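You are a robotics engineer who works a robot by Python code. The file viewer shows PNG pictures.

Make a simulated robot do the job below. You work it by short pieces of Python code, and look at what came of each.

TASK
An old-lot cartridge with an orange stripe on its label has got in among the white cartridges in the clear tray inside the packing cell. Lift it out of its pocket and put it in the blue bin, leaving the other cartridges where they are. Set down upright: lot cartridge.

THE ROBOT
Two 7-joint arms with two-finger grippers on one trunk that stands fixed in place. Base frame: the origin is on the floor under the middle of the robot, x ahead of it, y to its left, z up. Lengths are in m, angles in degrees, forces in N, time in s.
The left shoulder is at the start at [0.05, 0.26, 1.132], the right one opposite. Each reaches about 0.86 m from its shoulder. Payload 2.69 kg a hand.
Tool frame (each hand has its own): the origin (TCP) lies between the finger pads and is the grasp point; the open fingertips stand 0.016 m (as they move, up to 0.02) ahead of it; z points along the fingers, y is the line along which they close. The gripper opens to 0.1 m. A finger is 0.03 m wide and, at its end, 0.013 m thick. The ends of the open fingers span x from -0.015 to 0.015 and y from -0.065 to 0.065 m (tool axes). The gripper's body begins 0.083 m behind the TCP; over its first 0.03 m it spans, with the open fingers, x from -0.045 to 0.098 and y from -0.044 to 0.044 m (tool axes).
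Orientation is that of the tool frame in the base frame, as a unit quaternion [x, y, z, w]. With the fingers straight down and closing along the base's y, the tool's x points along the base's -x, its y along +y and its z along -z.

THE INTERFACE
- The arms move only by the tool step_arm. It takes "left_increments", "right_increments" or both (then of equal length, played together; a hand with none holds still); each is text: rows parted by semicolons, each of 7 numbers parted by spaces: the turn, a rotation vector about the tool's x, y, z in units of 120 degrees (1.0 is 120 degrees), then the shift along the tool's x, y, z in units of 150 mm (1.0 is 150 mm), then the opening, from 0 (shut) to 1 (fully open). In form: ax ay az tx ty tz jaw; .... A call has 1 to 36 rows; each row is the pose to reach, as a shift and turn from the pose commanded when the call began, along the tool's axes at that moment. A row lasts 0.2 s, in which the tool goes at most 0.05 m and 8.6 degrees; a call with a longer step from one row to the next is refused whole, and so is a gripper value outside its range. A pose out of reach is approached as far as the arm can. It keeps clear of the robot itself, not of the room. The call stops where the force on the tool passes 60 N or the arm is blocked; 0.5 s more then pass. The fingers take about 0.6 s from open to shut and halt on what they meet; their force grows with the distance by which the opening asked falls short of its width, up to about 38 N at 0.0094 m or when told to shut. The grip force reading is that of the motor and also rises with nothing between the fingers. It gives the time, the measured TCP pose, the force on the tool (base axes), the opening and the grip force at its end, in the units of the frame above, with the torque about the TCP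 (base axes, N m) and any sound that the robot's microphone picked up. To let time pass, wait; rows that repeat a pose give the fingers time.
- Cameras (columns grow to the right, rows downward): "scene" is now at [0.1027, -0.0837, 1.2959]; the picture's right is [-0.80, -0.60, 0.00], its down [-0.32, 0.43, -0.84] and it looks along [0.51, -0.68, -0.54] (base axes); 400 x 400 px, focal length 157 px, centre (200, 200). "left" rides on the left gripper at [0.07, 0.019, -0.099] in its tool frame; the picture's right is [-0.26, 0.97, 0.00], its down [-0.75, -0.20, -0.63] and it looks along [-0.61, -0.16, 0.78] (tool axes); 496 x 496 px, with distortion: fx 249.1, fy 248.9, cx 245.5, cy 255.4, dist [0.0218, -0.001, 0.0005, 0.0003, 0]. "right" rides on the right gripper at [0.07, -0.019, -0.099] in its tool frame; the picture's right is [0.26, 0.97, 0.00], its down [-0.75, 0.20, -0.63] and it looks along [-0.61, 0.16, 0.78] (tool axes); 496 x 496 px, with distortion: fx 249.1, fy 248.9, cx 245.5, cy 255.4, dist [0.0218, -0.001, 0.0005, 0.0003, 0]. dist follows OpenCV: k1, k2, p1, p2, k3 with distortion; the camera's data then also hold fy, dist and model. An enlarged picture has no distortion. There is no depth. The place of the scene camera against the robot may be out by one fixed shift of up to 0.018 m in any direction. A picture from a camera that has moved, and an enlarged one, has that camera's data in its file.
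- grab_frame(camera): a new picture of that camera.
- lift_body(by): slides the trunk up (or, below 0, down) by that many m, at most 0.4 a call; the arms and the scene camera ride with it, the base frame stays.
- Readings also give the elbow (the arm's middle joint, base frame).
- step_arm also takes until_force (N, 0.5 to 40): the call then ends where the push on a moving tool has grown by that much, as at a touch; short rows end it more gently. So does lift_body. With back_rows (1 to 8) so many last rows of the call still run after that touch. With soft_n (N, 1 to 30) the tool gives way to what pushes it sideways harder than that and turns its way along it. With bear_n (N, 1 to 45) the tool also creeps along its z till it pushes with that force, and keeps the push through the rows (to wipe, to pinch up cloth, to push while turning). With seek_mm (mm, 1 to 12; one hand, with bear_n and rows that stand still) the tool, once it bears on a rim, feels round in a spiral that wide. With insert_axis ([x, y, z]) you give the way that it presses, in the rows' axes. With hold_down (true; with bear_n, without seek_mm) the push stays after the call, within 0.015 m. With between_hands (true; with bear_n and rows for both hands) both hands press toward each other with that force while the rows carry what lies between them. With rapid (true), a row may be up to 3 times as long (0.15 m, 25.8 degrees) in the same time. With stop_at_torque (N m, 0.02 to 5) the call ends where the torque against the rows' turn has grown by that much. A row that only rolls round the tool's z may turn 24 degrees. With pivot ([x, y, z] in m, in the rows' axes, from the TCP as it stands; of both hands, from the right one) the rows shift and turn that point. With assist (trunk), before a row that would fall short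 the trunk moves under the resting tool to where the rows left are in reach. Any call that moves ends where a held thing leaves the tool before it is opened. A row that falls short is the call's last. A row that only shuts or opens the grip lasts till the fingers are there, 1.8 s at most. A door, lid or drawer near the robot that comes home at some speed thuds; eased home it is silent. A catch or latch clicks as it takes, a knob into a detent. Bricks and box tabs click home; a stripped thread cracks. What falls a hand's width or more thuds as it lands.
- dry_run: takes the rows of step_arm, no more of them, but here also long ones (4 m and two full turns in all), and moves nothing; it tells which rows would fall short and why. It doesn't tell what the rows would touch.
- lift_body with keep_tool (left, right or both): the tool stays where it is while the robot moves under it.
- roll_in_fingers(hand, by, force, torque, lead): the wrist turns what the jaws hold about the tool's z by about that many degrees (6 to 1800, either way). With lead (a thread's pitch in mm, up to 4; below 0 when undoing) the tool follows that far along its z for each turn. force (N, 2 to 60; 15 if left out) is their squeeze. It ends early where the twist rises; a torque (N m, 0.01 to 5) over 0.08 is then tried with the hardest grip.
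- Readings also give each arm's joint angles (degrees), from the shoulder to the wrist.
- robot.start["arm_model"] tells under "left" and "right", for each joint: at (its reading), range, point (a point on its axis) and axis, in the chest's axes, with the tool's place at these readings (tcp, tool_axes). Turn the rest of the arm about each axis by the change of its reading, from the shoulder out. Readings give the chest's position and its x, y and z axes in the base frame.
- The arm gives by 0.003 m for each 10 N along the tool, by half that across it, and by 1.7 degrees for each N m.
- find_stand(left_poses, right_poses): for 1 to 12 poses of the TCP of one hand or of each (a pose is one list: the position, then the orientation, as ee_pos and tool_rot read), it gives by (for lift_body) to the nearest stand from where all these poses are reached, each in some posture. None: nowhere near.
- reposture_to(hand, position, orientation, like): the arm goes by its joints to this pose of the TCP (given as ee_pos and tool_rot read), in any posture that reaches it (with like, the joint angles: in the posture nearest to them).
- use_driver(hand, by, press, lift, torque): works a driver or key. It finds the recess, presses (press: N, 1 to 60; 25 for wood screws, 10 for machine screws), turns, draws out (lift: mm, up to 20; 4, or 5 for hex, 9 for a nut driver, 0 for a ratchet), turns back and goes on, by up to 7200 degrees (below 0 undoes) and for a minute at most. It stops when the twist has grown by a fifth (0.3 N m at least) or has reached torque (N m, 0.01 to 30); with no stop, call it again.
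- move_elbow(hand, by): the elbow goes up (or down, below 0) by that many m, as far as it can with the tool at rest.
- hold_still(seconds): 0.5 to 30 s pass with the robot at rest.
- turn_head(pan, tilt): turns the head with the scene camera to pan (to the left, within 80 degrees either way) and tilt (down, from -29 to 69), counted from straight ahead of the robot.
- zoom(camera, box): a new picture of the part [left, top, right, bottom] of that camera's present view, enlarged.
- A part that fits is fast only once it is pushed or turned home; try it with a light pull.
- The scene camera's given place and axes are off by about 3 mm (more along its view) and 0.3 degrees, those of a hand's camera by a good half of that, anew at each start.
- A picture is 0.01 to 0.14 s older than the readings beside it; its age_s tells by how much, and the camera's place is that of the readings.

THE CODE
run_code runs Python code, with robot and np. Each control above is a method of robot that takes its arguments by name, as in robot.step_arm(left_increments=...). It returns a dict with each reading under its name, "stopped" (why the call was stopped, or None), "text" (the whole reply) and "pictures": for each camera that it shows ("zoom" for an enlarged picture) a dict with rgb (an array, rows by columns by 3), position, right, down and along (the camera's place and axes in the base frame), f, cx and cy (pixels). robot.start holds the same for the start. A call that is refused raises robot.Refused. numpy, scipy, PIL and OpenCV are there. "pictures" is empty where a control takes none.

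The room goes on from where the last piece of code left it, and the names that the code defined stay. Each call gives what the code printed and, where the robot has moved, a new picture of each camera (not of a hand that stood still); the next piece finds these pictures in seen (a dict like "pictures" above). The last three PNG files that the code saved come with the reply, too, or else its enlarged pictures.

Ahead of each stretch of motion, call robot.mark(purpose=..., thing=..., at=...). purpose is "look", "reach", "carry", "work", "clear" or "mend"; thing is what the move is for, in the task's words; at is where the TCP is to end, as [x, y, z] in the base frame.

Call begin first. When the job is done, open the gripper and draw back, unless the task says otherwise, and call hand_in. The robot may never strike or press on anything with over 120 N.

Request:
begin()

```text
The code runs in /workdir/runs/start0.
time: 0.0
left_ee_pos: [0.4405, -0.0606, 1.0973]
left_tool_rot: [0.0, 1.0, 0.0, 0.0]
left_contact_force: [-0.5, -0.5, -0.1]
left_moment: [0.03, 0.0, 0.01]
left_gripper_width: 0.1003
left_gripper_force: 0.0
left_joint angles: [111.7, 0.9, -87.5, 76.9, -69.3, 97.4, -102.0]
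left_elbow: [0.3556, 0.2455, 1.2544]
right_ee_pos: [0.2843, -0.3825, 1.0644]
right_tool_rot: [0.0, 1.0, 0.0, 0.0]
right_contact_force: [-0.2, 0.9, -1.3]
right_moment: [0.04, 0.02, 0.0]
right_gripper_width: 0.1
right_gripper_force: 0.1
right_joint angles: [21.4, 102.1, 3.2, 132.5, -64.5, 100.0, -137.1]
right_elbow: [0.0429, -0.5828, 1.2045]
trunk travel left (down, up): [-0.19, 0.133]
chest position: [0.0003, -0.0019, 1.1325]
chest axes: [[1.0, 0.0, 0.0], [0.0, 1.0, 0.0], [0.0, 0.0, 1.0]]
head pan, tilt: [-53.2, 32.4]
at 0 s; pictures: scene, right, left
```

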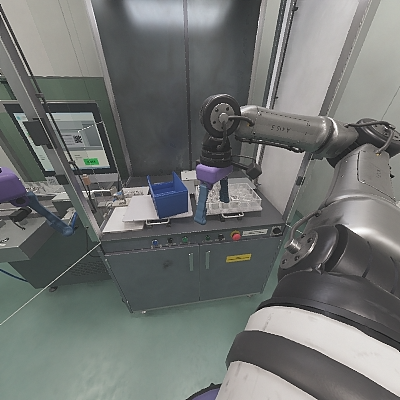

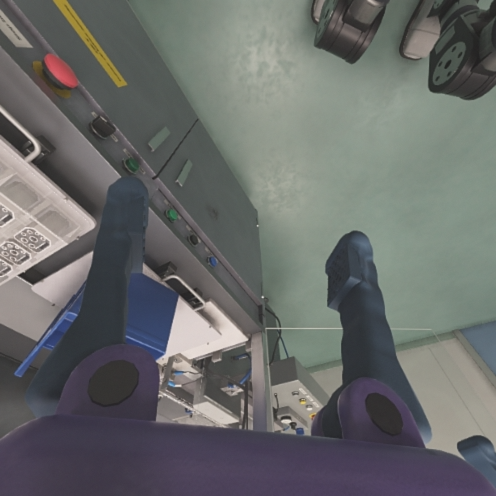

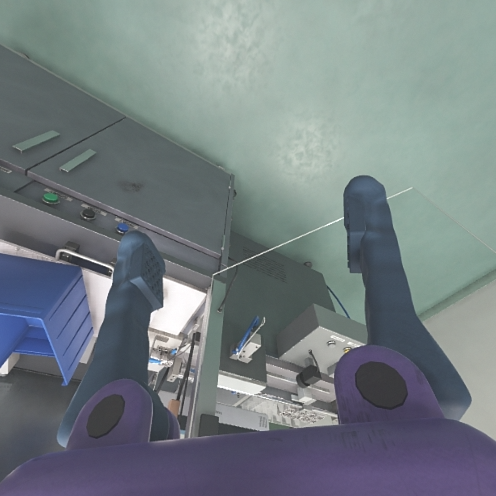

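```python
print(robot.start.keys())
for k,v in robot.start['pictures'].items():
    print(k,{a:(b if a!='rgb' else b.shape) for a,b in v.items()})
print(robot.start['arm_model'])
z=robot.zoom(camera='scene',box=[90,130,290,330])
z2=robot.zoom(camera='scene',box=[190,160,270,240])
z3=robot.zoom(camera='right',box=[0,120,200,320])
```

```text
dict_keys(['stopped', 'text', 'time', 'left_ee_pos', 'left_tool_rot', 'left_contact_force', 'left_moment', 'left_gripper_width', 'left_gripper_force', 'left_joint angles', 'left_elbow', 'right_ee_pos', 'right_tool_rot', 'right_contact_force', 'right_moment', 'right_gripper_width', 'right_gripper_force', 'right_joint angles', 'right_elbow', 'trunk travel left (down, up)', 'chest position', 'chest axes', 'head pan, tilt', 'pictures', 'arm_model'])
scene {'position': array([ 0.1027, -0.0837,  1.2959]), 'right': array([-0.8005, -0.5994,  0.    ]), 'down': array([-0.3214,  0.4292, -0.8441]), 'along': array([ 0.506 , -0.6757, -0.5361]), 'f': 156.7, 'cx': 200.0, 'cy': 200.0, 'age_s': 0.034, 'rgb': (400, 400, 3)}
right {'position': array([ 0.215 , -0.4006,  1.1626]), 'right': array([-2.583e-01,  9.660e-01,  8.000e-04]), 'down': array([0.7506, 0.2002, 0.6296]), 'along': array([ 0.6081,  0.1632, -0.7769]), 'f': 249.1, 'cx': 245.5, 'cy': 255.4, 'fy': 248.9, 'dist': array([ 0.0218, -0.001 ,  0.0005,  0.0003,  0.    ]), 'model': 'radial', 'age_s': 0.04, 'rgb': (496, 496, 3)}
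left {'position': array([ 0.3707, -0.0423,  1.1958]), 'right': array([ 0.2562,  0.9666, -0.0012]), 'down': array([ 0.752 , -0.1986,  0.6286]), 'along': array([ 0.6073, -0.162 , -0.7778]), 'f': 249.1, 'cx': 245.5, 'cy': 255.4, 'fy': 248.9, 'dist': array([ 0.0218, -0.001 ,  0.0005,  0.0003,  0.    ]), 'model': 'radial', 'age_s': 0.039, 'rgb': (496, 496, 3)}
{'left': {'at': [111.68, 0.85, -87.46, 76.94, -69.35, 97.42, -102.03], 'range': [[-66.0, 170.0], [-23.0, 147.0], [-147.0, 147.0], [2.0, 144.0], [-164.0, 164.0], [-115.0, 115.0], [-172.0, 172.0]], 'point': [[0.05, 0.1914, 0.0], [0.05, 0.26, 0.0], [0.142, 0.2615, 0.0366], [0.3566, 0.2449, 0.1228], [0.3959, 0.1504, 0.143], [0.4411, -0.0606, 0.1711], [0.441, -0.0606, 0.1161]], 'axis': [[0.0, -1.0, 0.0], [-0.3694, 0.0, 0.9293], [-0.9292, -0.0149, -0.3694], [0.3697, -0.0444, -0.9281], [-0.2074, 0.9697, -0.129], [0.9779, 0.2091, -0.0005], [0.0005, 0.0, 1.0]], 'slides': [False, False, False, False, False, False, False], 'tcp': [0.441, -0.0606, -0.0339], 'tool_axes': [[-1.0, -0.0008, 0.0005], [-0.0008, 1.0, 0.0], [-0.0005, 0.0, -1.0]]}, 'right': {'at': [21.39, 102.05, 3.23, 132.54, -64.48, 100.0, -137.13], 'range': [[-66.0, 170.0], [-23.0, 147.0], [-147.0, 147.0], [2.0, 144.0], [-164.0, 164.0], [-115.0, 115.0], [-172.0, 172.0]], 'point': [[0.05, -0.1914, 0.0], [0.05, -0.26, 0.0], [0.0425, -0.3568, 0.0192], [0.0431, -0.5825, 0.0725], [0.1281, -0.5281, 0.0988], [0.2852, -0.3824, 0.1368], [0.2852, -0.3823, 0.0818]], 'axis': [[0.0, -1.0, 0.0], [-0.9311, 0.0, -0.3647], [-0.0762, -0.978, 0.1944], [-0.4085, 0.2085, 0.8886], [0.7216, 0.6699, 0.1745], [-0.6804, 0.7329, 0.0002], [0.0005, 0.0007, -1.0]], 'slides': [False, False, False, False, False, False, False], 'tcp': [0.2853, -0.3822, -0.0682], 'tool_axes': [[-1.0, -0.0001, -0.0005], [-0.0001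, 1.0, 0.0007], [0.0005, 0.0007, -1.0]]}}
at 0 s; pictures: 002_zoom.png, 003_zoom.png, 004_zoom.png
```

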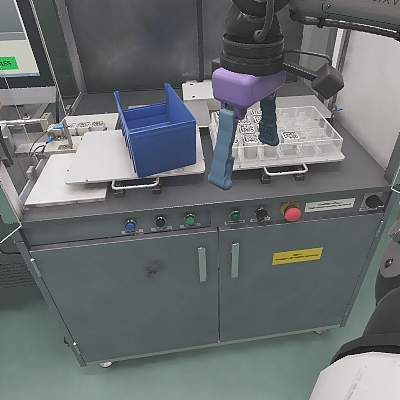

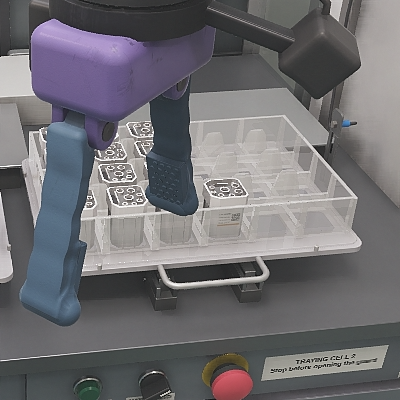

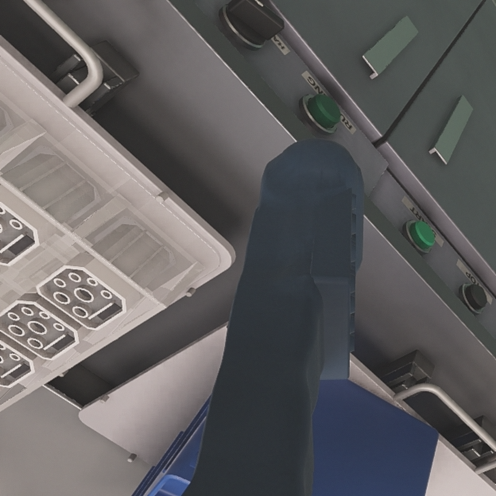

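```python
from PIL import Image
import cv2
def save(name,rgb,s=2):
    im=Image.fromarray(np.asarray(rgb).astype(np.uint8))
    im=im.resize((int(im.width*s),int(im.height*s)),Image.LANCZOS); im.save(name)
def Z(cam,box,name=None,s=2):
    r=robot.zoom(camera=cam,box=box)
    p=r['pictures']['zoom']
    if name: save(name,p['rgb'],s)
    return p
a=Z('scene',[195,178,245,228],'a.png',2.5)
print({k:(b if k!='rgb' else b.shape) for k,b in a.items()})
b=Z('scene',[0,0,400,400],'b.png',2.5)
c=Z('scene',[130,150,220,240],'c.png',2.5)
```

```text
{'position': array([ 0.1027, -0.0837,  1.2959]), 'right': array([-0.8005, -0.5994,  0.    ]), 'down': array([-0.3214,  0.4292, -0.8441]), 'along': array([ 0.506 , -0.6757, -0.5361]), 'f': 1253.4, 'cx': 40.0, 'cy': 176.0, 'age_s': 0.034, 'rgb': (400, 400, 3)}
at 0 s; pictures: a.png, b.png, c.png
```

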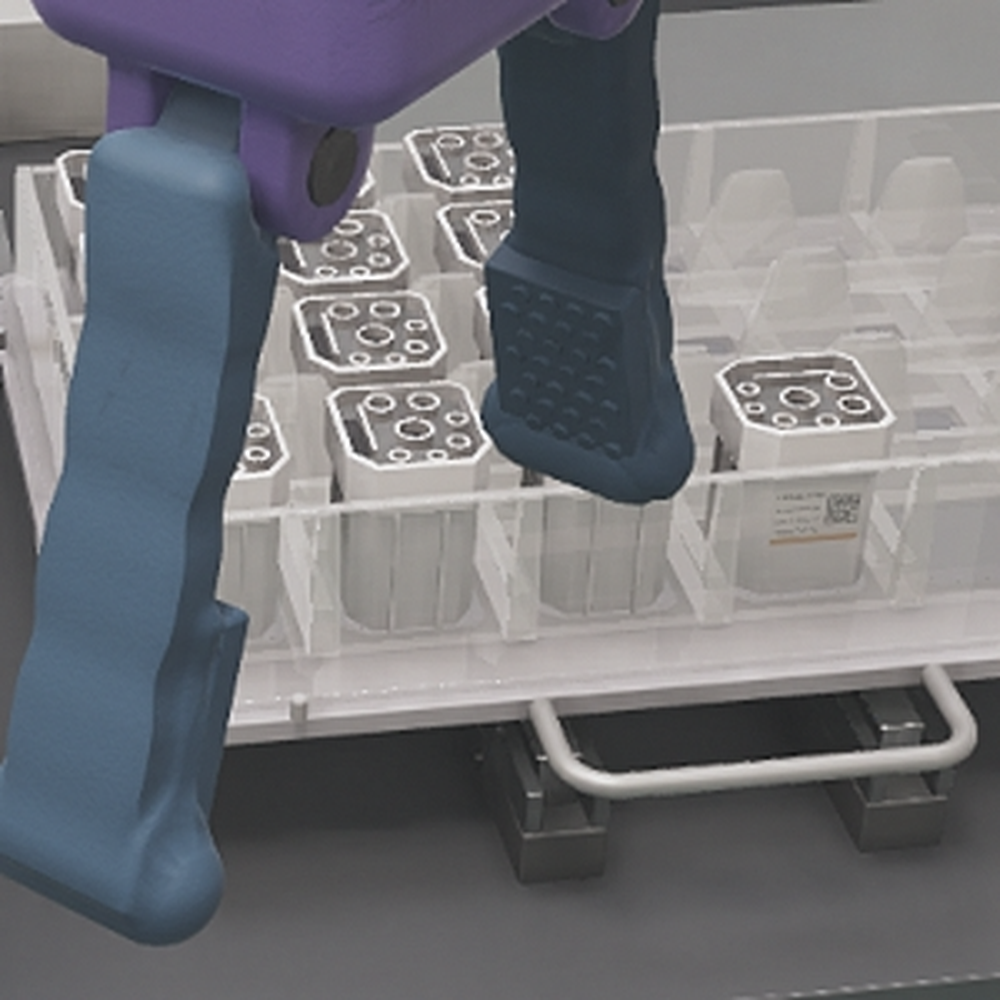

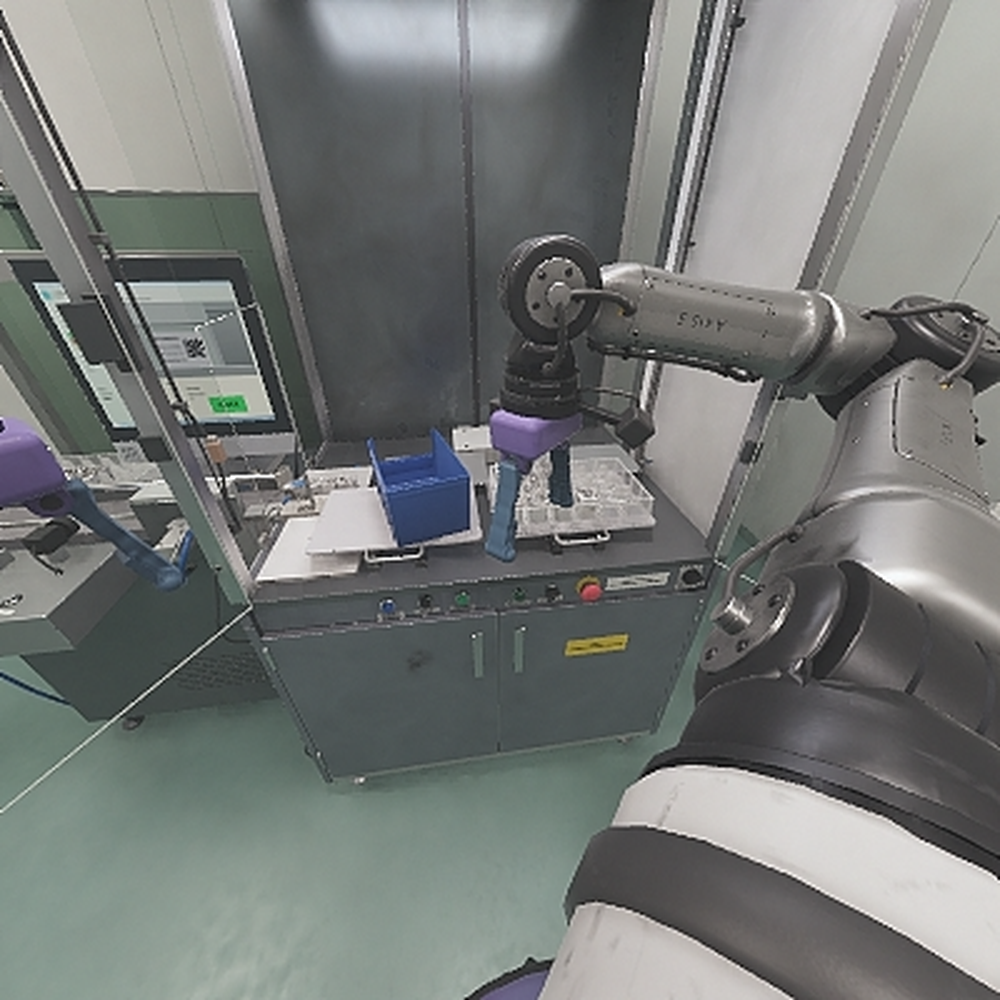

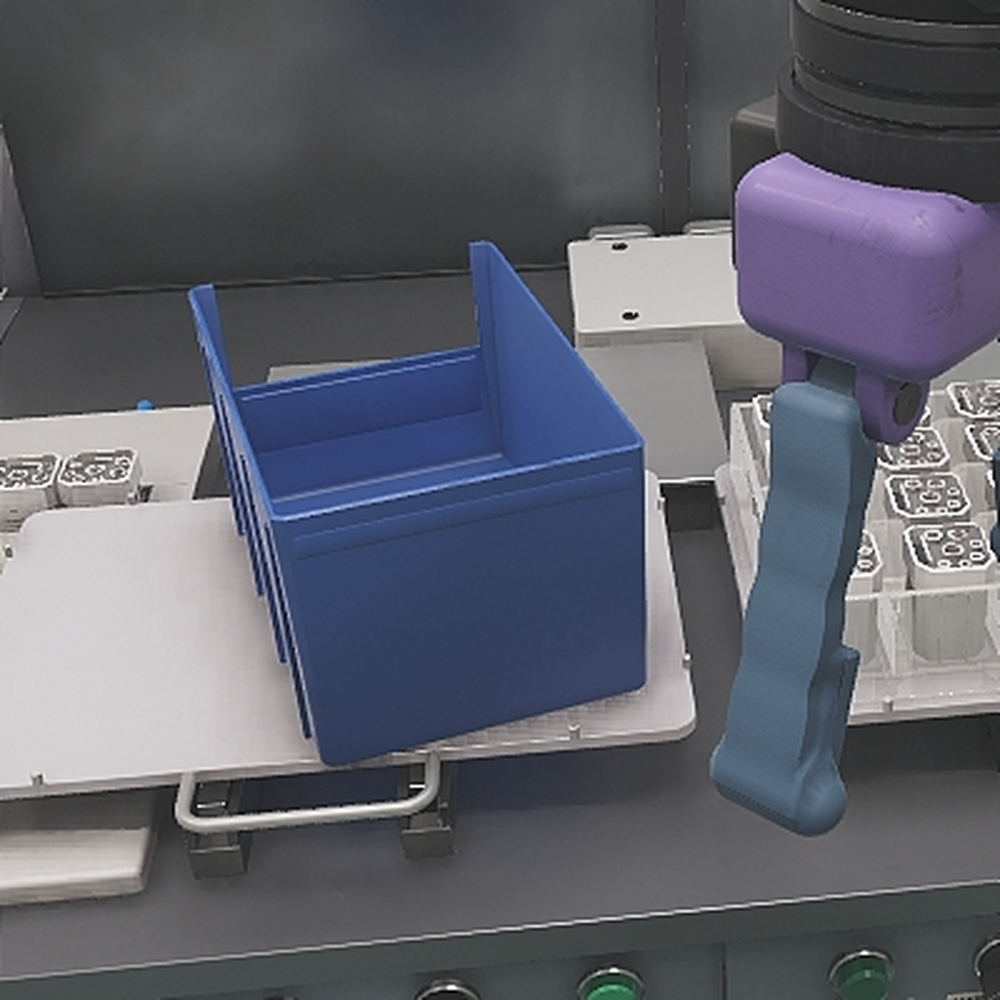

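```python
from scipy.spatial.transform import Rotation as R
def ray(p,u,v):
    f=p['f']; fy=p.get('fy',f)
    x=(u-p['cx'])/f; y=(v-p['cy'])/fy
    if p.get('dist') is not None and np.any(p['dist']):
        K=np.array([[f,0,p['cx']],[0,fy,p['cy']],[0,0,1.]])
        x,y=cv2.undistortPoints(np.array([[[u,v]]],float),K,np.array(p['dist'],float))[0,0]
    d=x*np.array(p['right'])+y*np.array(p['down'])+np.array(p['along'])
    return np.array(p['position']),d/np.linalg.norm(d)
def tri(*rays):
    A=np.zeros((3,3));b=np.zeros(3)
    for o,d in rays:
        M=np.eye(3)-np.outer(d,d);A+=M;b+=M@o
    X=np.linalg.solve(A,b)
    return X,[round(float(np.linalg.norm(np.cross(X-o,d))),4) for o,d in rays]
def onz(p,u,v,z):
    o,d=ray(p,u,v); return o+d*(z-o[2])/d[2]
def proj(p,X):
    d=np.array(X)-p['position']; x=d@p['right']/(d@p['along']); y=d@p['down']/(d@p['along'])
    if p.get('dist') is not None:
        k1,k2,p1,p2,k3=p['dist']; r2=x*x+y*y; s=1+k1*r2+k2*r2*r2
        x,y=x*s+2*p1*x*y+p2*(r2+2*x*x), y*s+p1*(r2+2*y*y)+2*p2*x*y
    return np.array([p['cx']+p['f']*x,p['cy']+p.get('fy',p['f'])*y])
np.set_printoptions(precision=4,suppress=True)
r1=Z('right',[0,180,110,290],'a.png',2)
r2=Z('right',[0,200,280,480],'b.png',2)
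l1=Z('left',[0,180,250,430],'c.png',2)
for p in (r1,r2,l1): print({k:(b if k!='rgb' else b.shape) for k,b in p.items()})
```

```text
{'position': array([ 0.215 , -0.4006,  1.1626]), 'right': array([-0.2583,  0.966 ,  0.0008]), 'down': array([0.7506, 0.2002, 0.6296]), 'along': array([ 0.6081,  0.1632, -0.7769]), 'f': 1130.5, 'cx': 1100.1, 'cy': 340.0, 'age_s': 0.04, 'rgb': (496, 496, 3)}
{'position': array([ 0.215 , -0.4006,  1.1626]), 'right': array([-0.2583,  0.966 ,  0.0008]), 'down': array([0.7506, 0.2002, 0.6296]), 'along': array([ 0.6081,  0.1632, -0.7769]), 'f': 447.4, 'cx': 433.3, 'cy': 99.4, 'age_s': 0.04, 'rgb': (496, 496, 3)}
{'position': array([ 0.3707, -0.0423,  1.1958]), 'right': array([ 0.2562,  0.9666, -0.0012]), 'down': array([ 0.752 , -0.1986,  0.6286]), 'along': array([ 0.6073, -0.162 , -0.7778]), 'f': 497.9, 'cx': 484.1, 'cy': 150.5, 'age_s': 0.039, 'rgb': (496, 496, 3)}
at 0 s; pictures: a.png, b.png, c.png
```

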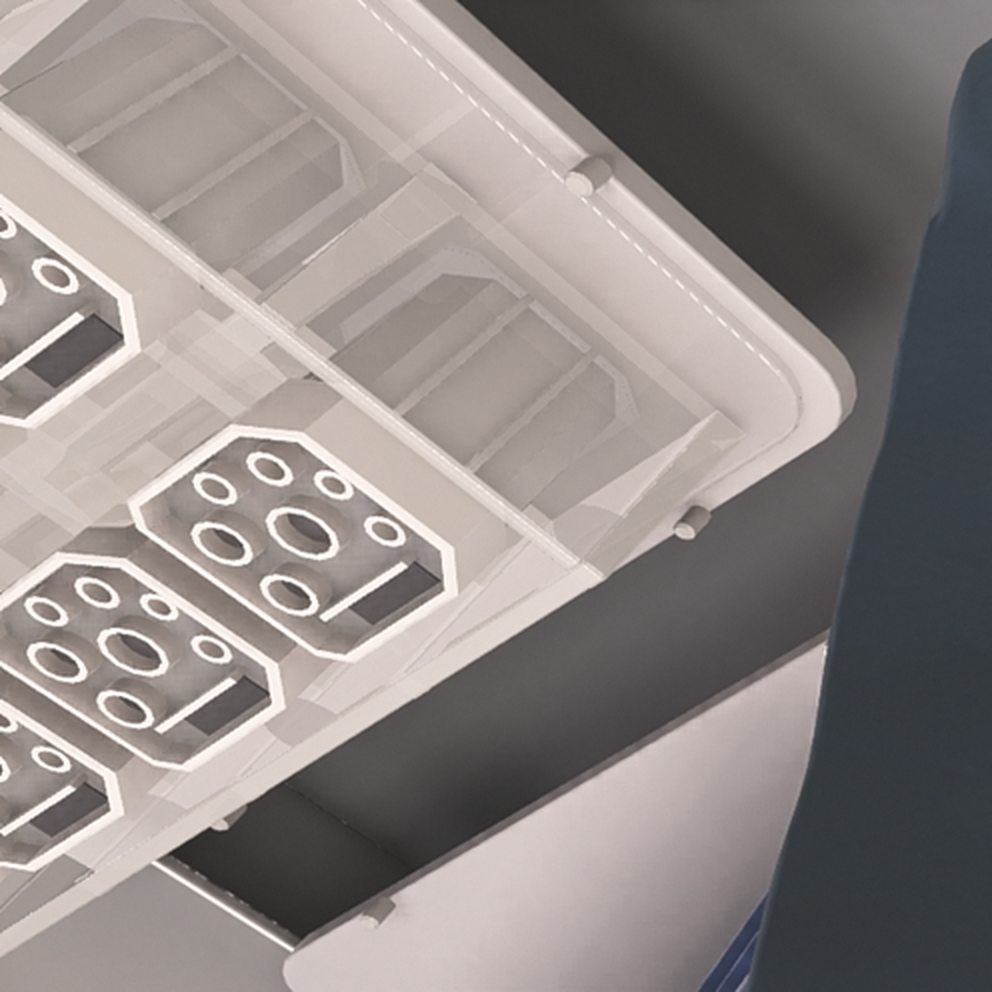

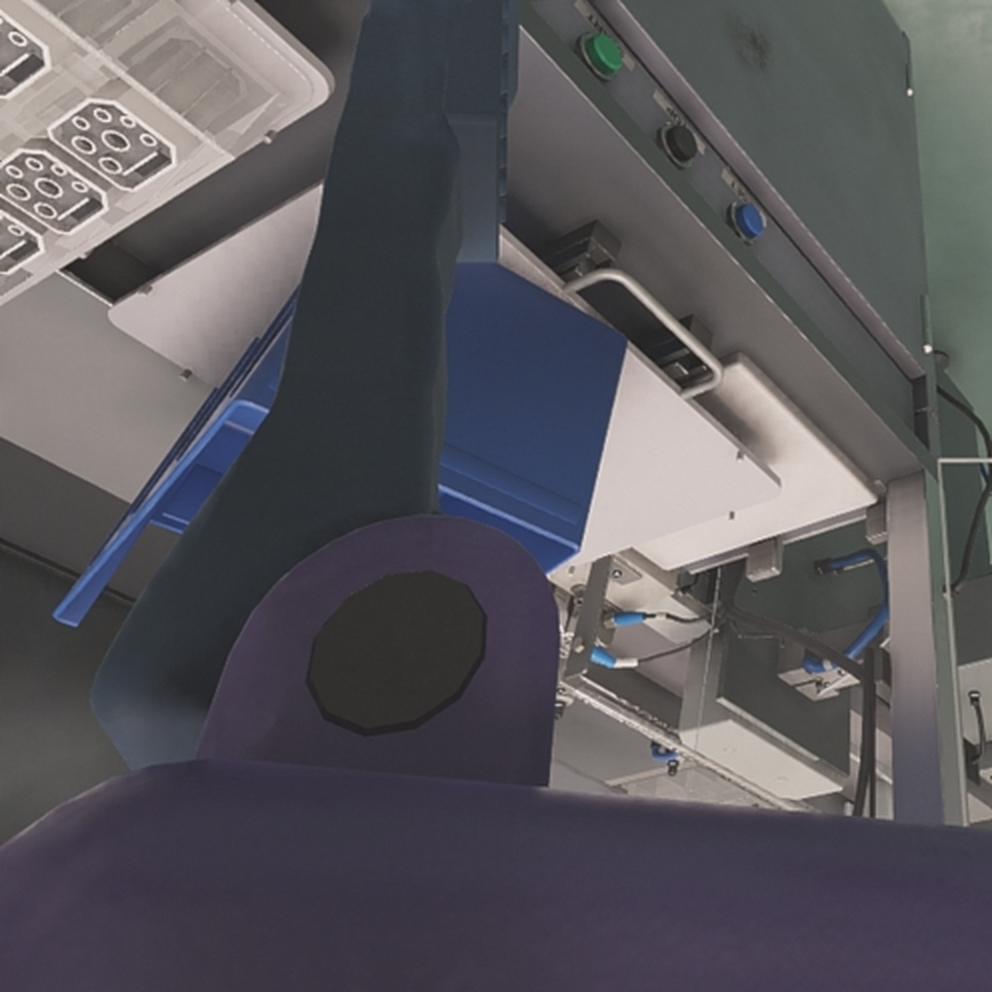

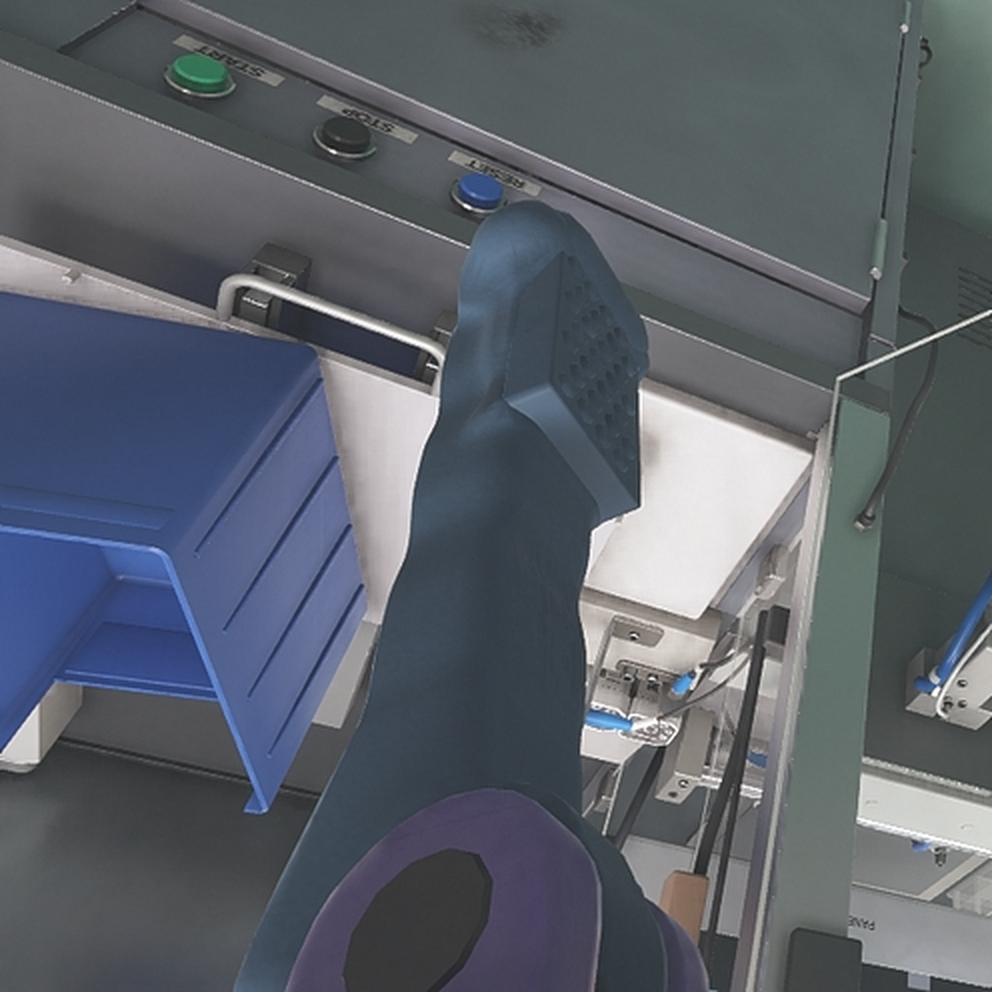

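```python
d=Z('scene',[140,205,210,275],'a.png',2.5)
def rr(p,u,v,s): return ray(p,u/s,v/s)
F={
'blue':[rr(r2,750,218,2),rr(l1,480,187,2)],
'black':[rr(r2,682,143,2),rr(l1,346,131,2)],
'green':[rr(r2,604,50,2),rr(l1,201,70,2)],
'binNL':[rr(r2,578,551,2),rr(l1,163,551,2)],
'binNL3':[rr(r2,578,551,2),rr(l1,163,551,2),rr(c,275,518,2.5)],
'binNLbot':[rr(r2,627,343,2),rr(l1,317,350,2)],
'binNLbot3':[rr(r2,627,343,2),rr(l1,317,350,2),rr(c,325,766,2.5)],
'binNR':[rr(r2,232,402,2),rr(c,641,443,2.5)],
'binFR':[rr(r2,56,615,2),rr(c,488,242,2.5)],
'binFL':[rr(l1,266,810,2),rr(c,190,290,2.5)],
'pin':[rr(r1,582,180,2),rr(a,298,703,2.5)],
'hole':[rr(r1,54,274,2),rr(a,399,455,2.5)],
'doorcorner':[rr(r2,940,461,2),rr(l1,838,380,2)],
}
for k,v in F.items(): print(k,*tri(*v))
```

```text
blue [ 0.5866 -0.3772  0.7317] [0.0003, 0.0003]
black [ 0.5381 -0.426   0.7328] [0.0005, 0.0005]
green [ 0.4892 -0.476   0.7306] [0.0003, 0.0003]
binNL [ 0.5992 -0.4276  0.9561] [0.0004, 0.0004]
binNL3 [ 0.5991 -0.4266  0.9543] [0.0023, 0.0017, 0.004]
binNLbot [ 0.6014 -0.4311  0.8352] [0.0003, 0.0003]
binNLbot3 [ 0.6014 -0.4303  0.8316] [0.0032, 0.003, 0.006]
binNR [ 0.5272 -0.5553  0.9531] [0.0031, 0.0031]
binFR [ 0.7213 -0.6635  0.9558] [0.0007, 0.0007]
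binFL [ 0.7915 -0.5332  0.9576] [0.0016, 0.0016]
pin [ 0.4379 -0.6076  0.8289] [0.0045, 0.0045]
hole [ 0.4352 -0.646   0.883 ] [0.0041, 0.0041]
doorcorner [ 0.7229 -0.2114  0.7904] [0.0006, 0.0006]
at 0 s; pictures: a.png
```

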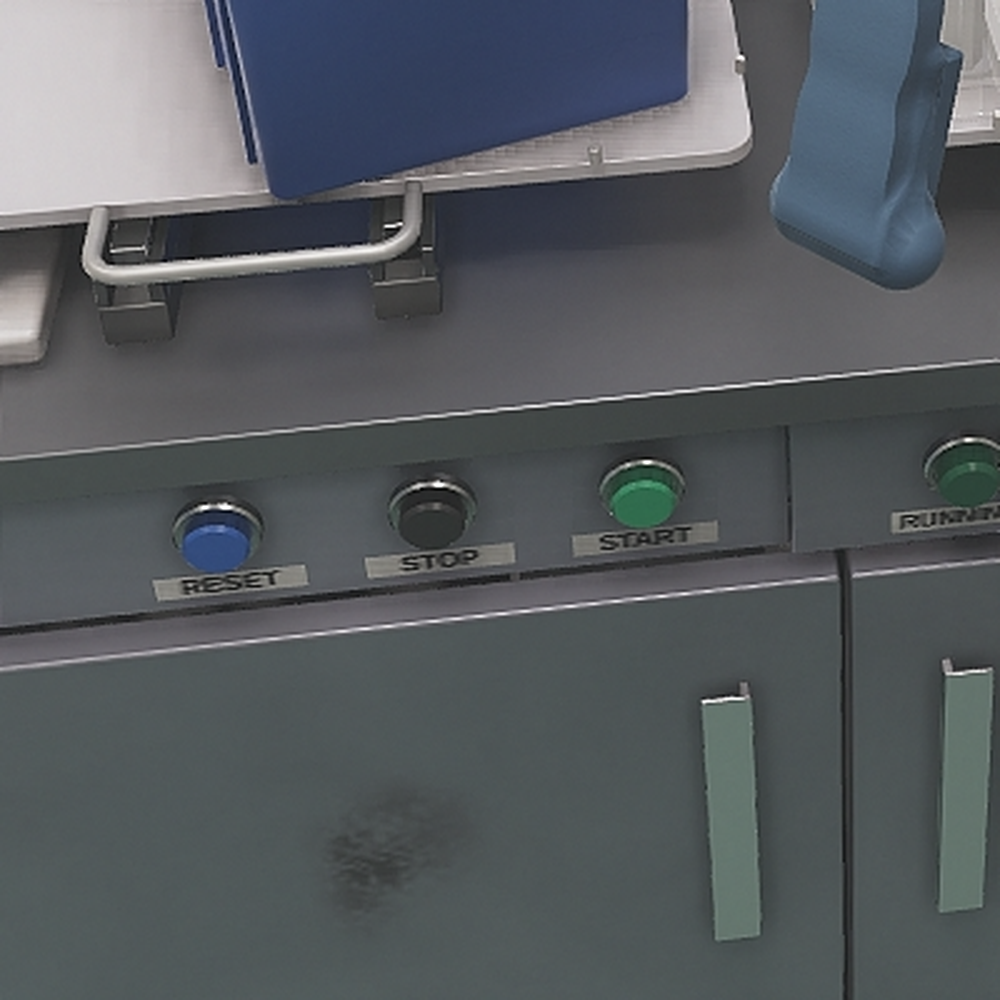

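```python
from scipy.optimize import least_squares
G={
'blue':([rr(r2,750,218,2),rr(l1,480,187,2)],rr(d,216,549,2.5)),
'black':([rr(r2,682,143,2),rr(l1,346,131,2)],rr(d,432,526,2.5)),
'green':([rr(r2,604,50,2),rr(l1,201,70,2)],rr(d,643,507,2.5)),
'binNL':([rr(r2,578,551,2),rr(l1,163,551,2)],rr(c,275,518,2.5)),
'binNLbot':([rr(r2,627,343,2),rr(l1,317,350,2)],rr(c,325,766,2.5)),
'binNR':([rr(r2,232,402,2)],rr(c,641,443,2.5)),
'binFR':([rr(r2,56,615,2)],rr(c,488,242,2.5)),
'binFL':([rr(l1,266,810,2)],rr(c,190,290,2.5)),
'pin':([rr(r1,582,180,2)],rr(a,298,703,2.5)),
'hole':([rr(r1,54,274,2)],rr(a,399,455,2.5)),
'pinL':([rr(l1,68,277,2)],rr(d,595,149,2.5)),
}
def res(s):
    out=[]
    for k,(h,(o,dd)) in G.items():
        rays=h+[(o+s,dd)]
        X,_=tri(*rays)
        for o_,d_ in rays: out+=list(np.cross(X-o_,d_))
    return np.r_[out,s*0.05]
sol=least_squares(res,np.zeros(3)); S=sol.x; print(S)
for k,(h,(o,dd)) in G.items(): print(k,*tri(*(h+[(o+S,dd)])))
def sc(p):
    q=dict(p); q['position']=p['position']+S; return q
```

```text
[ 0.0154 -0.0139 -0.0053]
blue [ 0.5868 -0.3771  0.7318] [0.0004, 0.0002, 0.0003]
black [ 0.5381 -0.4259  0.7324] [0.0007, 0.0003, 0.0004]
green [ 0.4894 -0.4757  0.7302] [0.0003, 0.0007, 0.0009]
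binNL [ 0.599  -0.4278  0.9561] [0.0004, 0.0005, 0.0005]
binNLbot [ 0.6011 -0.4314  0.835 ] [0.0006, 0.0003, 0.0008]
binNR [ 0.5311 -0.5572  0.9537] [0.0003, 0.0003]
binFR [ 0.7238 -0.665   0.9562] [0.0007, 0.0007]
binFL [ 0.8001 -0.5428  0.9543] [0.0002, 0.0002]
pin [ 0.4383 -0.6042  0.8367] [0.0003, 0.0003]
hole [ 0.4404 -0.6481  0.8836] [0.0003, 0.0003]
pinL [ 0.5324 -0.5082  0.8385] [0.0005, 0.0005]
at 0 s; pictures: none, as the robot has not moved
```

```python
e=Z('scene',[224,190,246,212],'a.png',2.5)
A=sc(a)
for n,(u,v) in dict(tc=(799,397),c2=(414,428),c2r2=(375,334),c2r3=(339,249),c3r4=(481,160)).items():
    print(n,onz(A,u/2.5,v/2.5,0.8836))
for n,(u,v) in dict(c1=(302,532),c1r2=(134,652),k1=(128,500),k2=(229,425),k3=(296,434),k4=(452,545),k5=(458,596),k6=(347,661),k7=(290,645),k8=(135,531)).items():
    print(n,onz(r1,u/2,v/2,0.8836))
f_=Z('scene',[230,100,350,260],'b.png',2.5)
g_=Z('scene',[100,0,330,200],'c.png',2.5)
print(f_['f'],f_['cx'],f_['cy'],f_['rgb'].shape)
```

```text
tc [ 0.3757 -0.7303  0.8836]
c2 [ 0.4443 -0.6609  0.8836]
c2r2 [ 0.4763 -0.6933  0.8836]
c2r3 [ 0.5083 -0.7255  0.8836]
c3r4 [ 0.5046 -0.7929  0.8836]
c1 [ 0.4794 -0.6258  0.8836]
c1r2 [ 0.5116 -0.6571  0.8836]
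k1 [ 0.4796 -0.6494  0.8836]
k2 [ 0.4611 -0.6313  0.8836]
k3 [ 0.4603 -0.6222  0.8836]
k4 [ 0.4762 -0.6045  0.8836]
k5 [ 0.4865 -0.6056  0.8836]
k6 [ 0.5049 -0.6252  0.8836]
k7 [ 0.5037 -0.6331  0.8836]
k8 [ 0.4856 -0.65    0.8836]
391.7 -25.0 250.0 (400, 400, 3)
at 0 s; pictures: a.png, b.png, c.png
```

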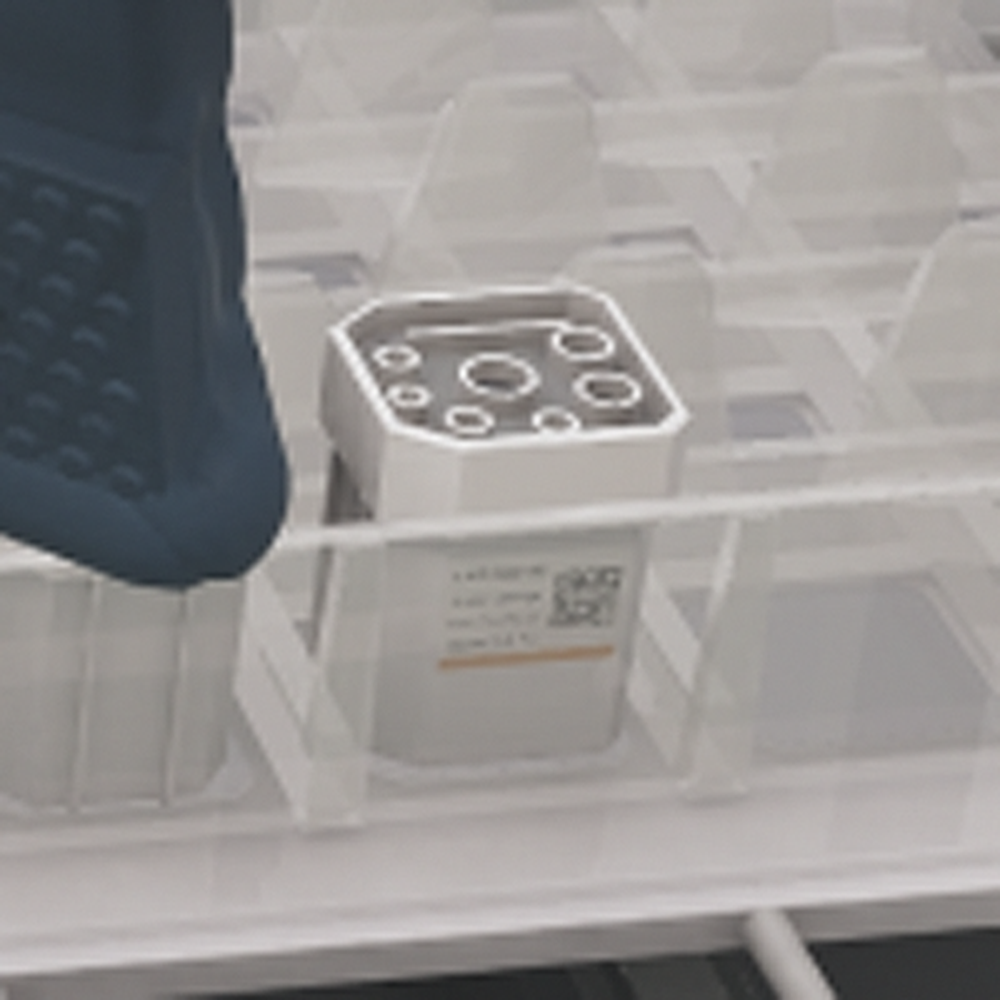

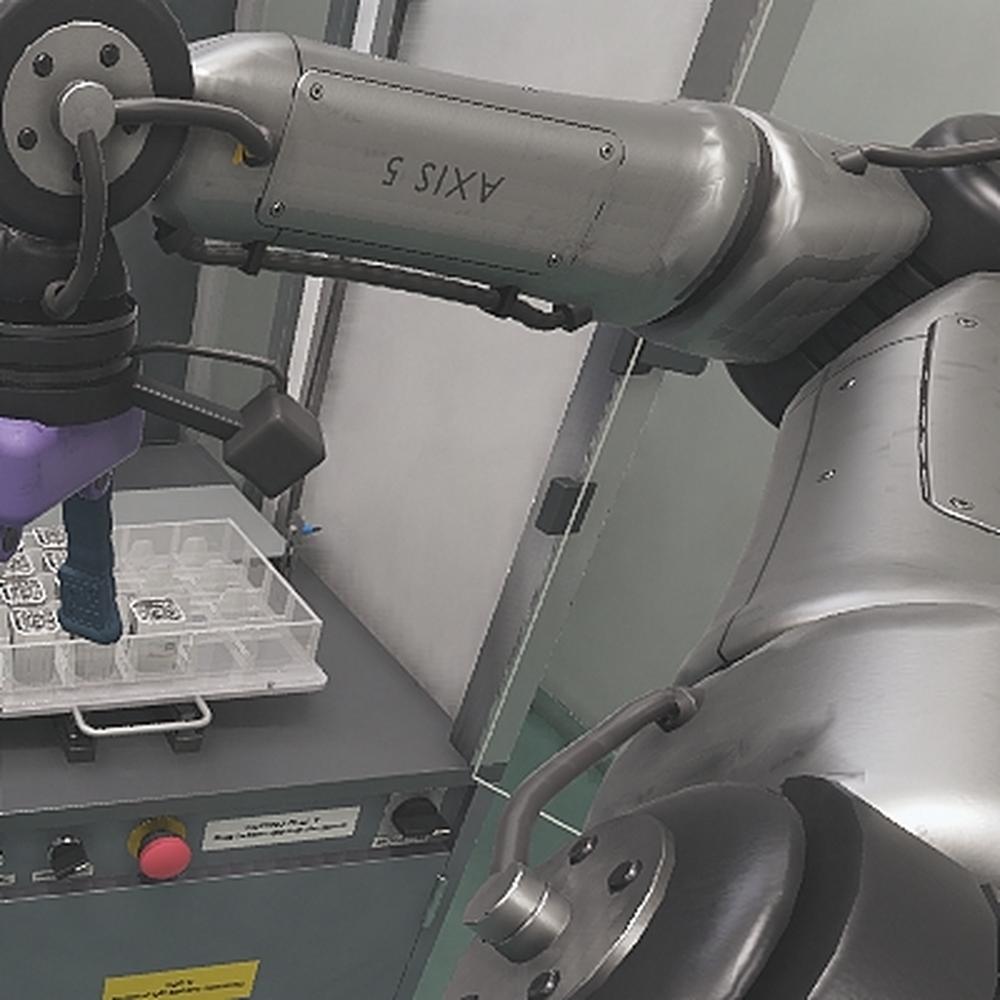

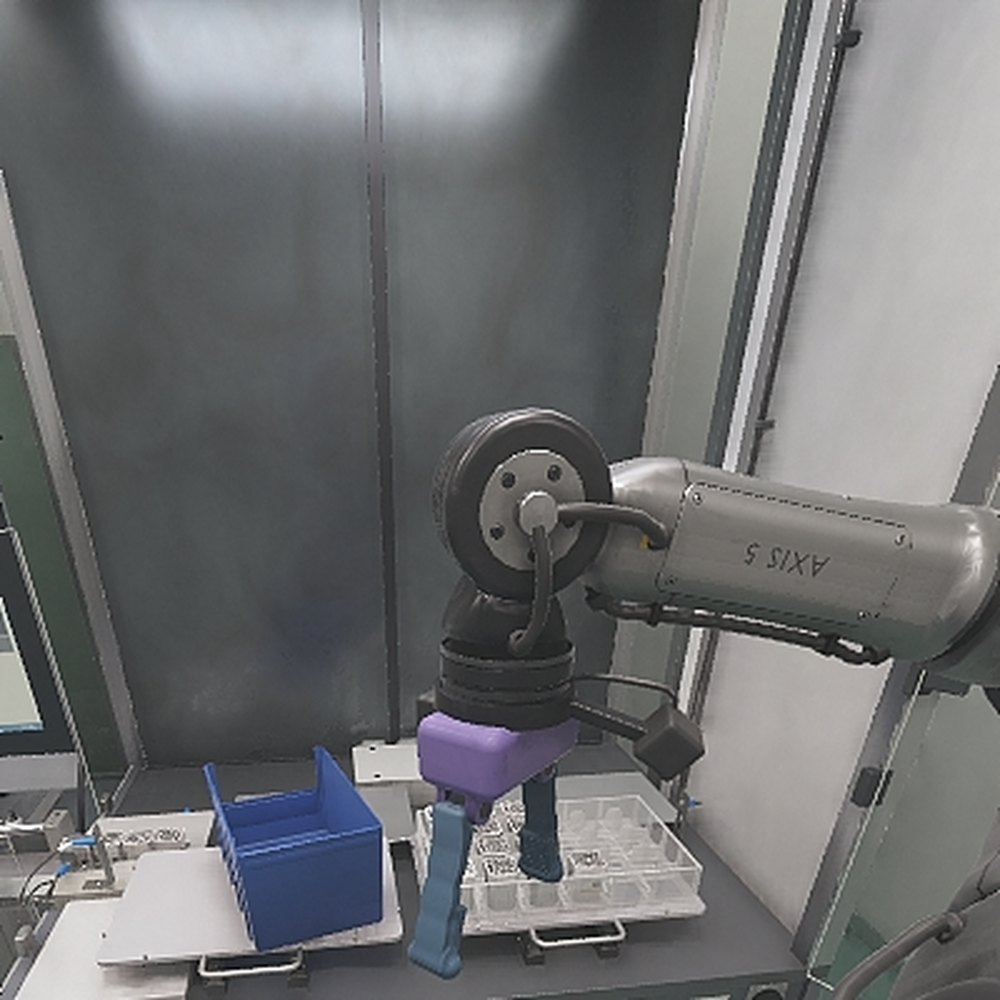

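```python
U=np.array([-0.703,-0.711,0]);U/=np.linalg.norm(U);W=np.array([-U[1],U[0],0])
def cw(X): return np.array([X@U,X@W,X[2]])
def plane(p,p1,p2,s):
    o,d1=rr(p,*p1,s);_,d2=rr(p,*p2,s);n=np.cross(d1,d2);return o,n/np.linalg.norm(n)
def hit(r,pl): o,d_=r; return o+d_*((pl[0]-o)@pl[1])/(d_@pl[1])
pl=plane(A,(225,516),(1000,453),2.5)
for q in [(0,112),(300,345),(580,565)]:
    X=hit(rr(r1,*q,2),pl);print('rim',X,cw(X))
E=sc(e)
for q in [(330,331),(382,297),(570,285),(605,295),(690,414),(665,434),(462,447),(390,430),(498,375)]:
    X=onz(E,q[0]/2.5,q[1]/2.5,0.8836);print(q,X,cw(X))
# front face plane
wf=cw(onz(E,462/2.5,447/2.5,0.8836))[1]
for q in [(440,767),(605,752),(520,658)]:
    X=hit(rr(E,*q,2.5),(W*wf,W));print('face',q,cw(X))
Ff=sc(f_)
for q in [(474,777),(580,835),(452,742)]:
    X=onz(Ff,q[0]/2.5,q[1]/2.5,0.79);print('rdoor',X,cw(X))
L0=robot.start['pictures']['left']
for q in [(213,274),(411,187)]:
    X=onz(L0,*q,0.79);print('ldoor',X,cw(X))
```

```text
rim [ 0.417  -0.6496  0.8809] [0.1688 0.7532 0.8809]
rim [ 0.4452 -0.6193  0.8818] [0.1274 0.752  0.8818]
rim [ 0.4771 -0.5878  0.8816] [0.0825 0.7525 0.8816]
(330, 331) [ 0.3971 -0.727   0.8836] [0.2378 0.7936 0.8836]
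(382, 297) [ 0.3957 -0.7384  0.8836] [0.2469 0.8006 0.8836]
(570, 285) [ 0.378  -0.7554  0.8836] [0.2714 0.7999 0.8836]
(605, 295) [ 0.3734 -0.7558  0.8836] [0.2749 0.7969 0.8836]
(690, 414) [ 0.3526 -0.7358  0.8836] [0.2753 0.7681 0.8836]
(665, 434) [ 0.3531 -0.7297  0.8836] [0.2707 0.7642 0.8836]
(462, 447) [ 0.3716 -0.7122  0.8836] [0.2452 0.765  0.8836]
(390, 430) [ 0.3804 -0.7105  0.8836] [0.2378 0.77   0.8836]
(498, 375) [ 0.3756 -0.7301  0.8836] [0.2551 0.7804 0.8836]
face (440, 767) [0.2481 0.765  0.8357]
face (605, 752) [0.2697 0.765  0.8358]
face (520, 658) [0.2566 0.765  0.8515]
rdoor [ 0.1313 -0.8011  0.79  ] [0.4773 0.6566 0.79  ]
rdoor [ 0.0566 -0.7796  0.79  ] [0.5146 0.5884 0.79  ]
rdoor [ 0.1551 -0.8359  0.79  ] [0.4854 0.698  0.79  ]
ldoor [ 0.7206 -0.2105  0.79  ] [-0.357   0.6604  0.79  ]
ldoor [0.6147 0.183  0.79  ] [-0.5623  0.3085  0.79  ]
at 0 s; pictures: none, as the robot has not moved
```

```python
# outer rim corners of col2 cartridge in both views
for n,q1,q2 in [('frontL',(131,292),(379,472)),('leftF',(139,351),(343,455)),('leftB',(25,429),(324,406))]:
    X,er=tri(rr(r1,*q1,2),rr(A,*q2,2.5));print(n,cw(X),er)
for z in (0.831,0.835): print('base corner',cw(onz(r1,742/2,435/2,z)),cw(onz(r1,716/2,412/2,z)))
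for z in (0.87,0.875,0.88,0.885): print('top corner',cw(onz(r1,592/2,568/2,z)), cw(onz(A,600/2.5,486/2.5,z)))
r3=Z('right',[0,130,90,220],'a.png',2)
h_=Z('scene',[225,175,275,225],'b.png',2.5)
i_=Z('scene',[0,160,100,260],'c.png',2.5)
```

```text
frontL [0.1443 0.7608 0.8848] [0.0, 0.0]
leftF [0.1382 0.7721 0.8827] [0.0003, 0.0003]
leftB [0.1397 0.8034 0.8784] [0.0009, 0.0009]
base corner [0.0768 0.7606 0.831 ] [0.0821 0.7605 0.831 ]
base corner [0.0775 0.7567 0.835 ] [0.0828 0.7566 0.835 ]
top corner [0.0791 0.7645 0.87  ] [0.2021 0.7688 0.87  ]
top corner [0.08   0.7589 0.875 ] [0.1996 0.7615 0.875 ]
top corner [0.0809 0.7532 0.88  ] [0.197  0.7542 0.88  ]
top corner [0.0819 0.7476 0.885 ] [0.1944 0.7469 0.885 ]
at 0 s; pictures: a.png, b.png, c.png
```

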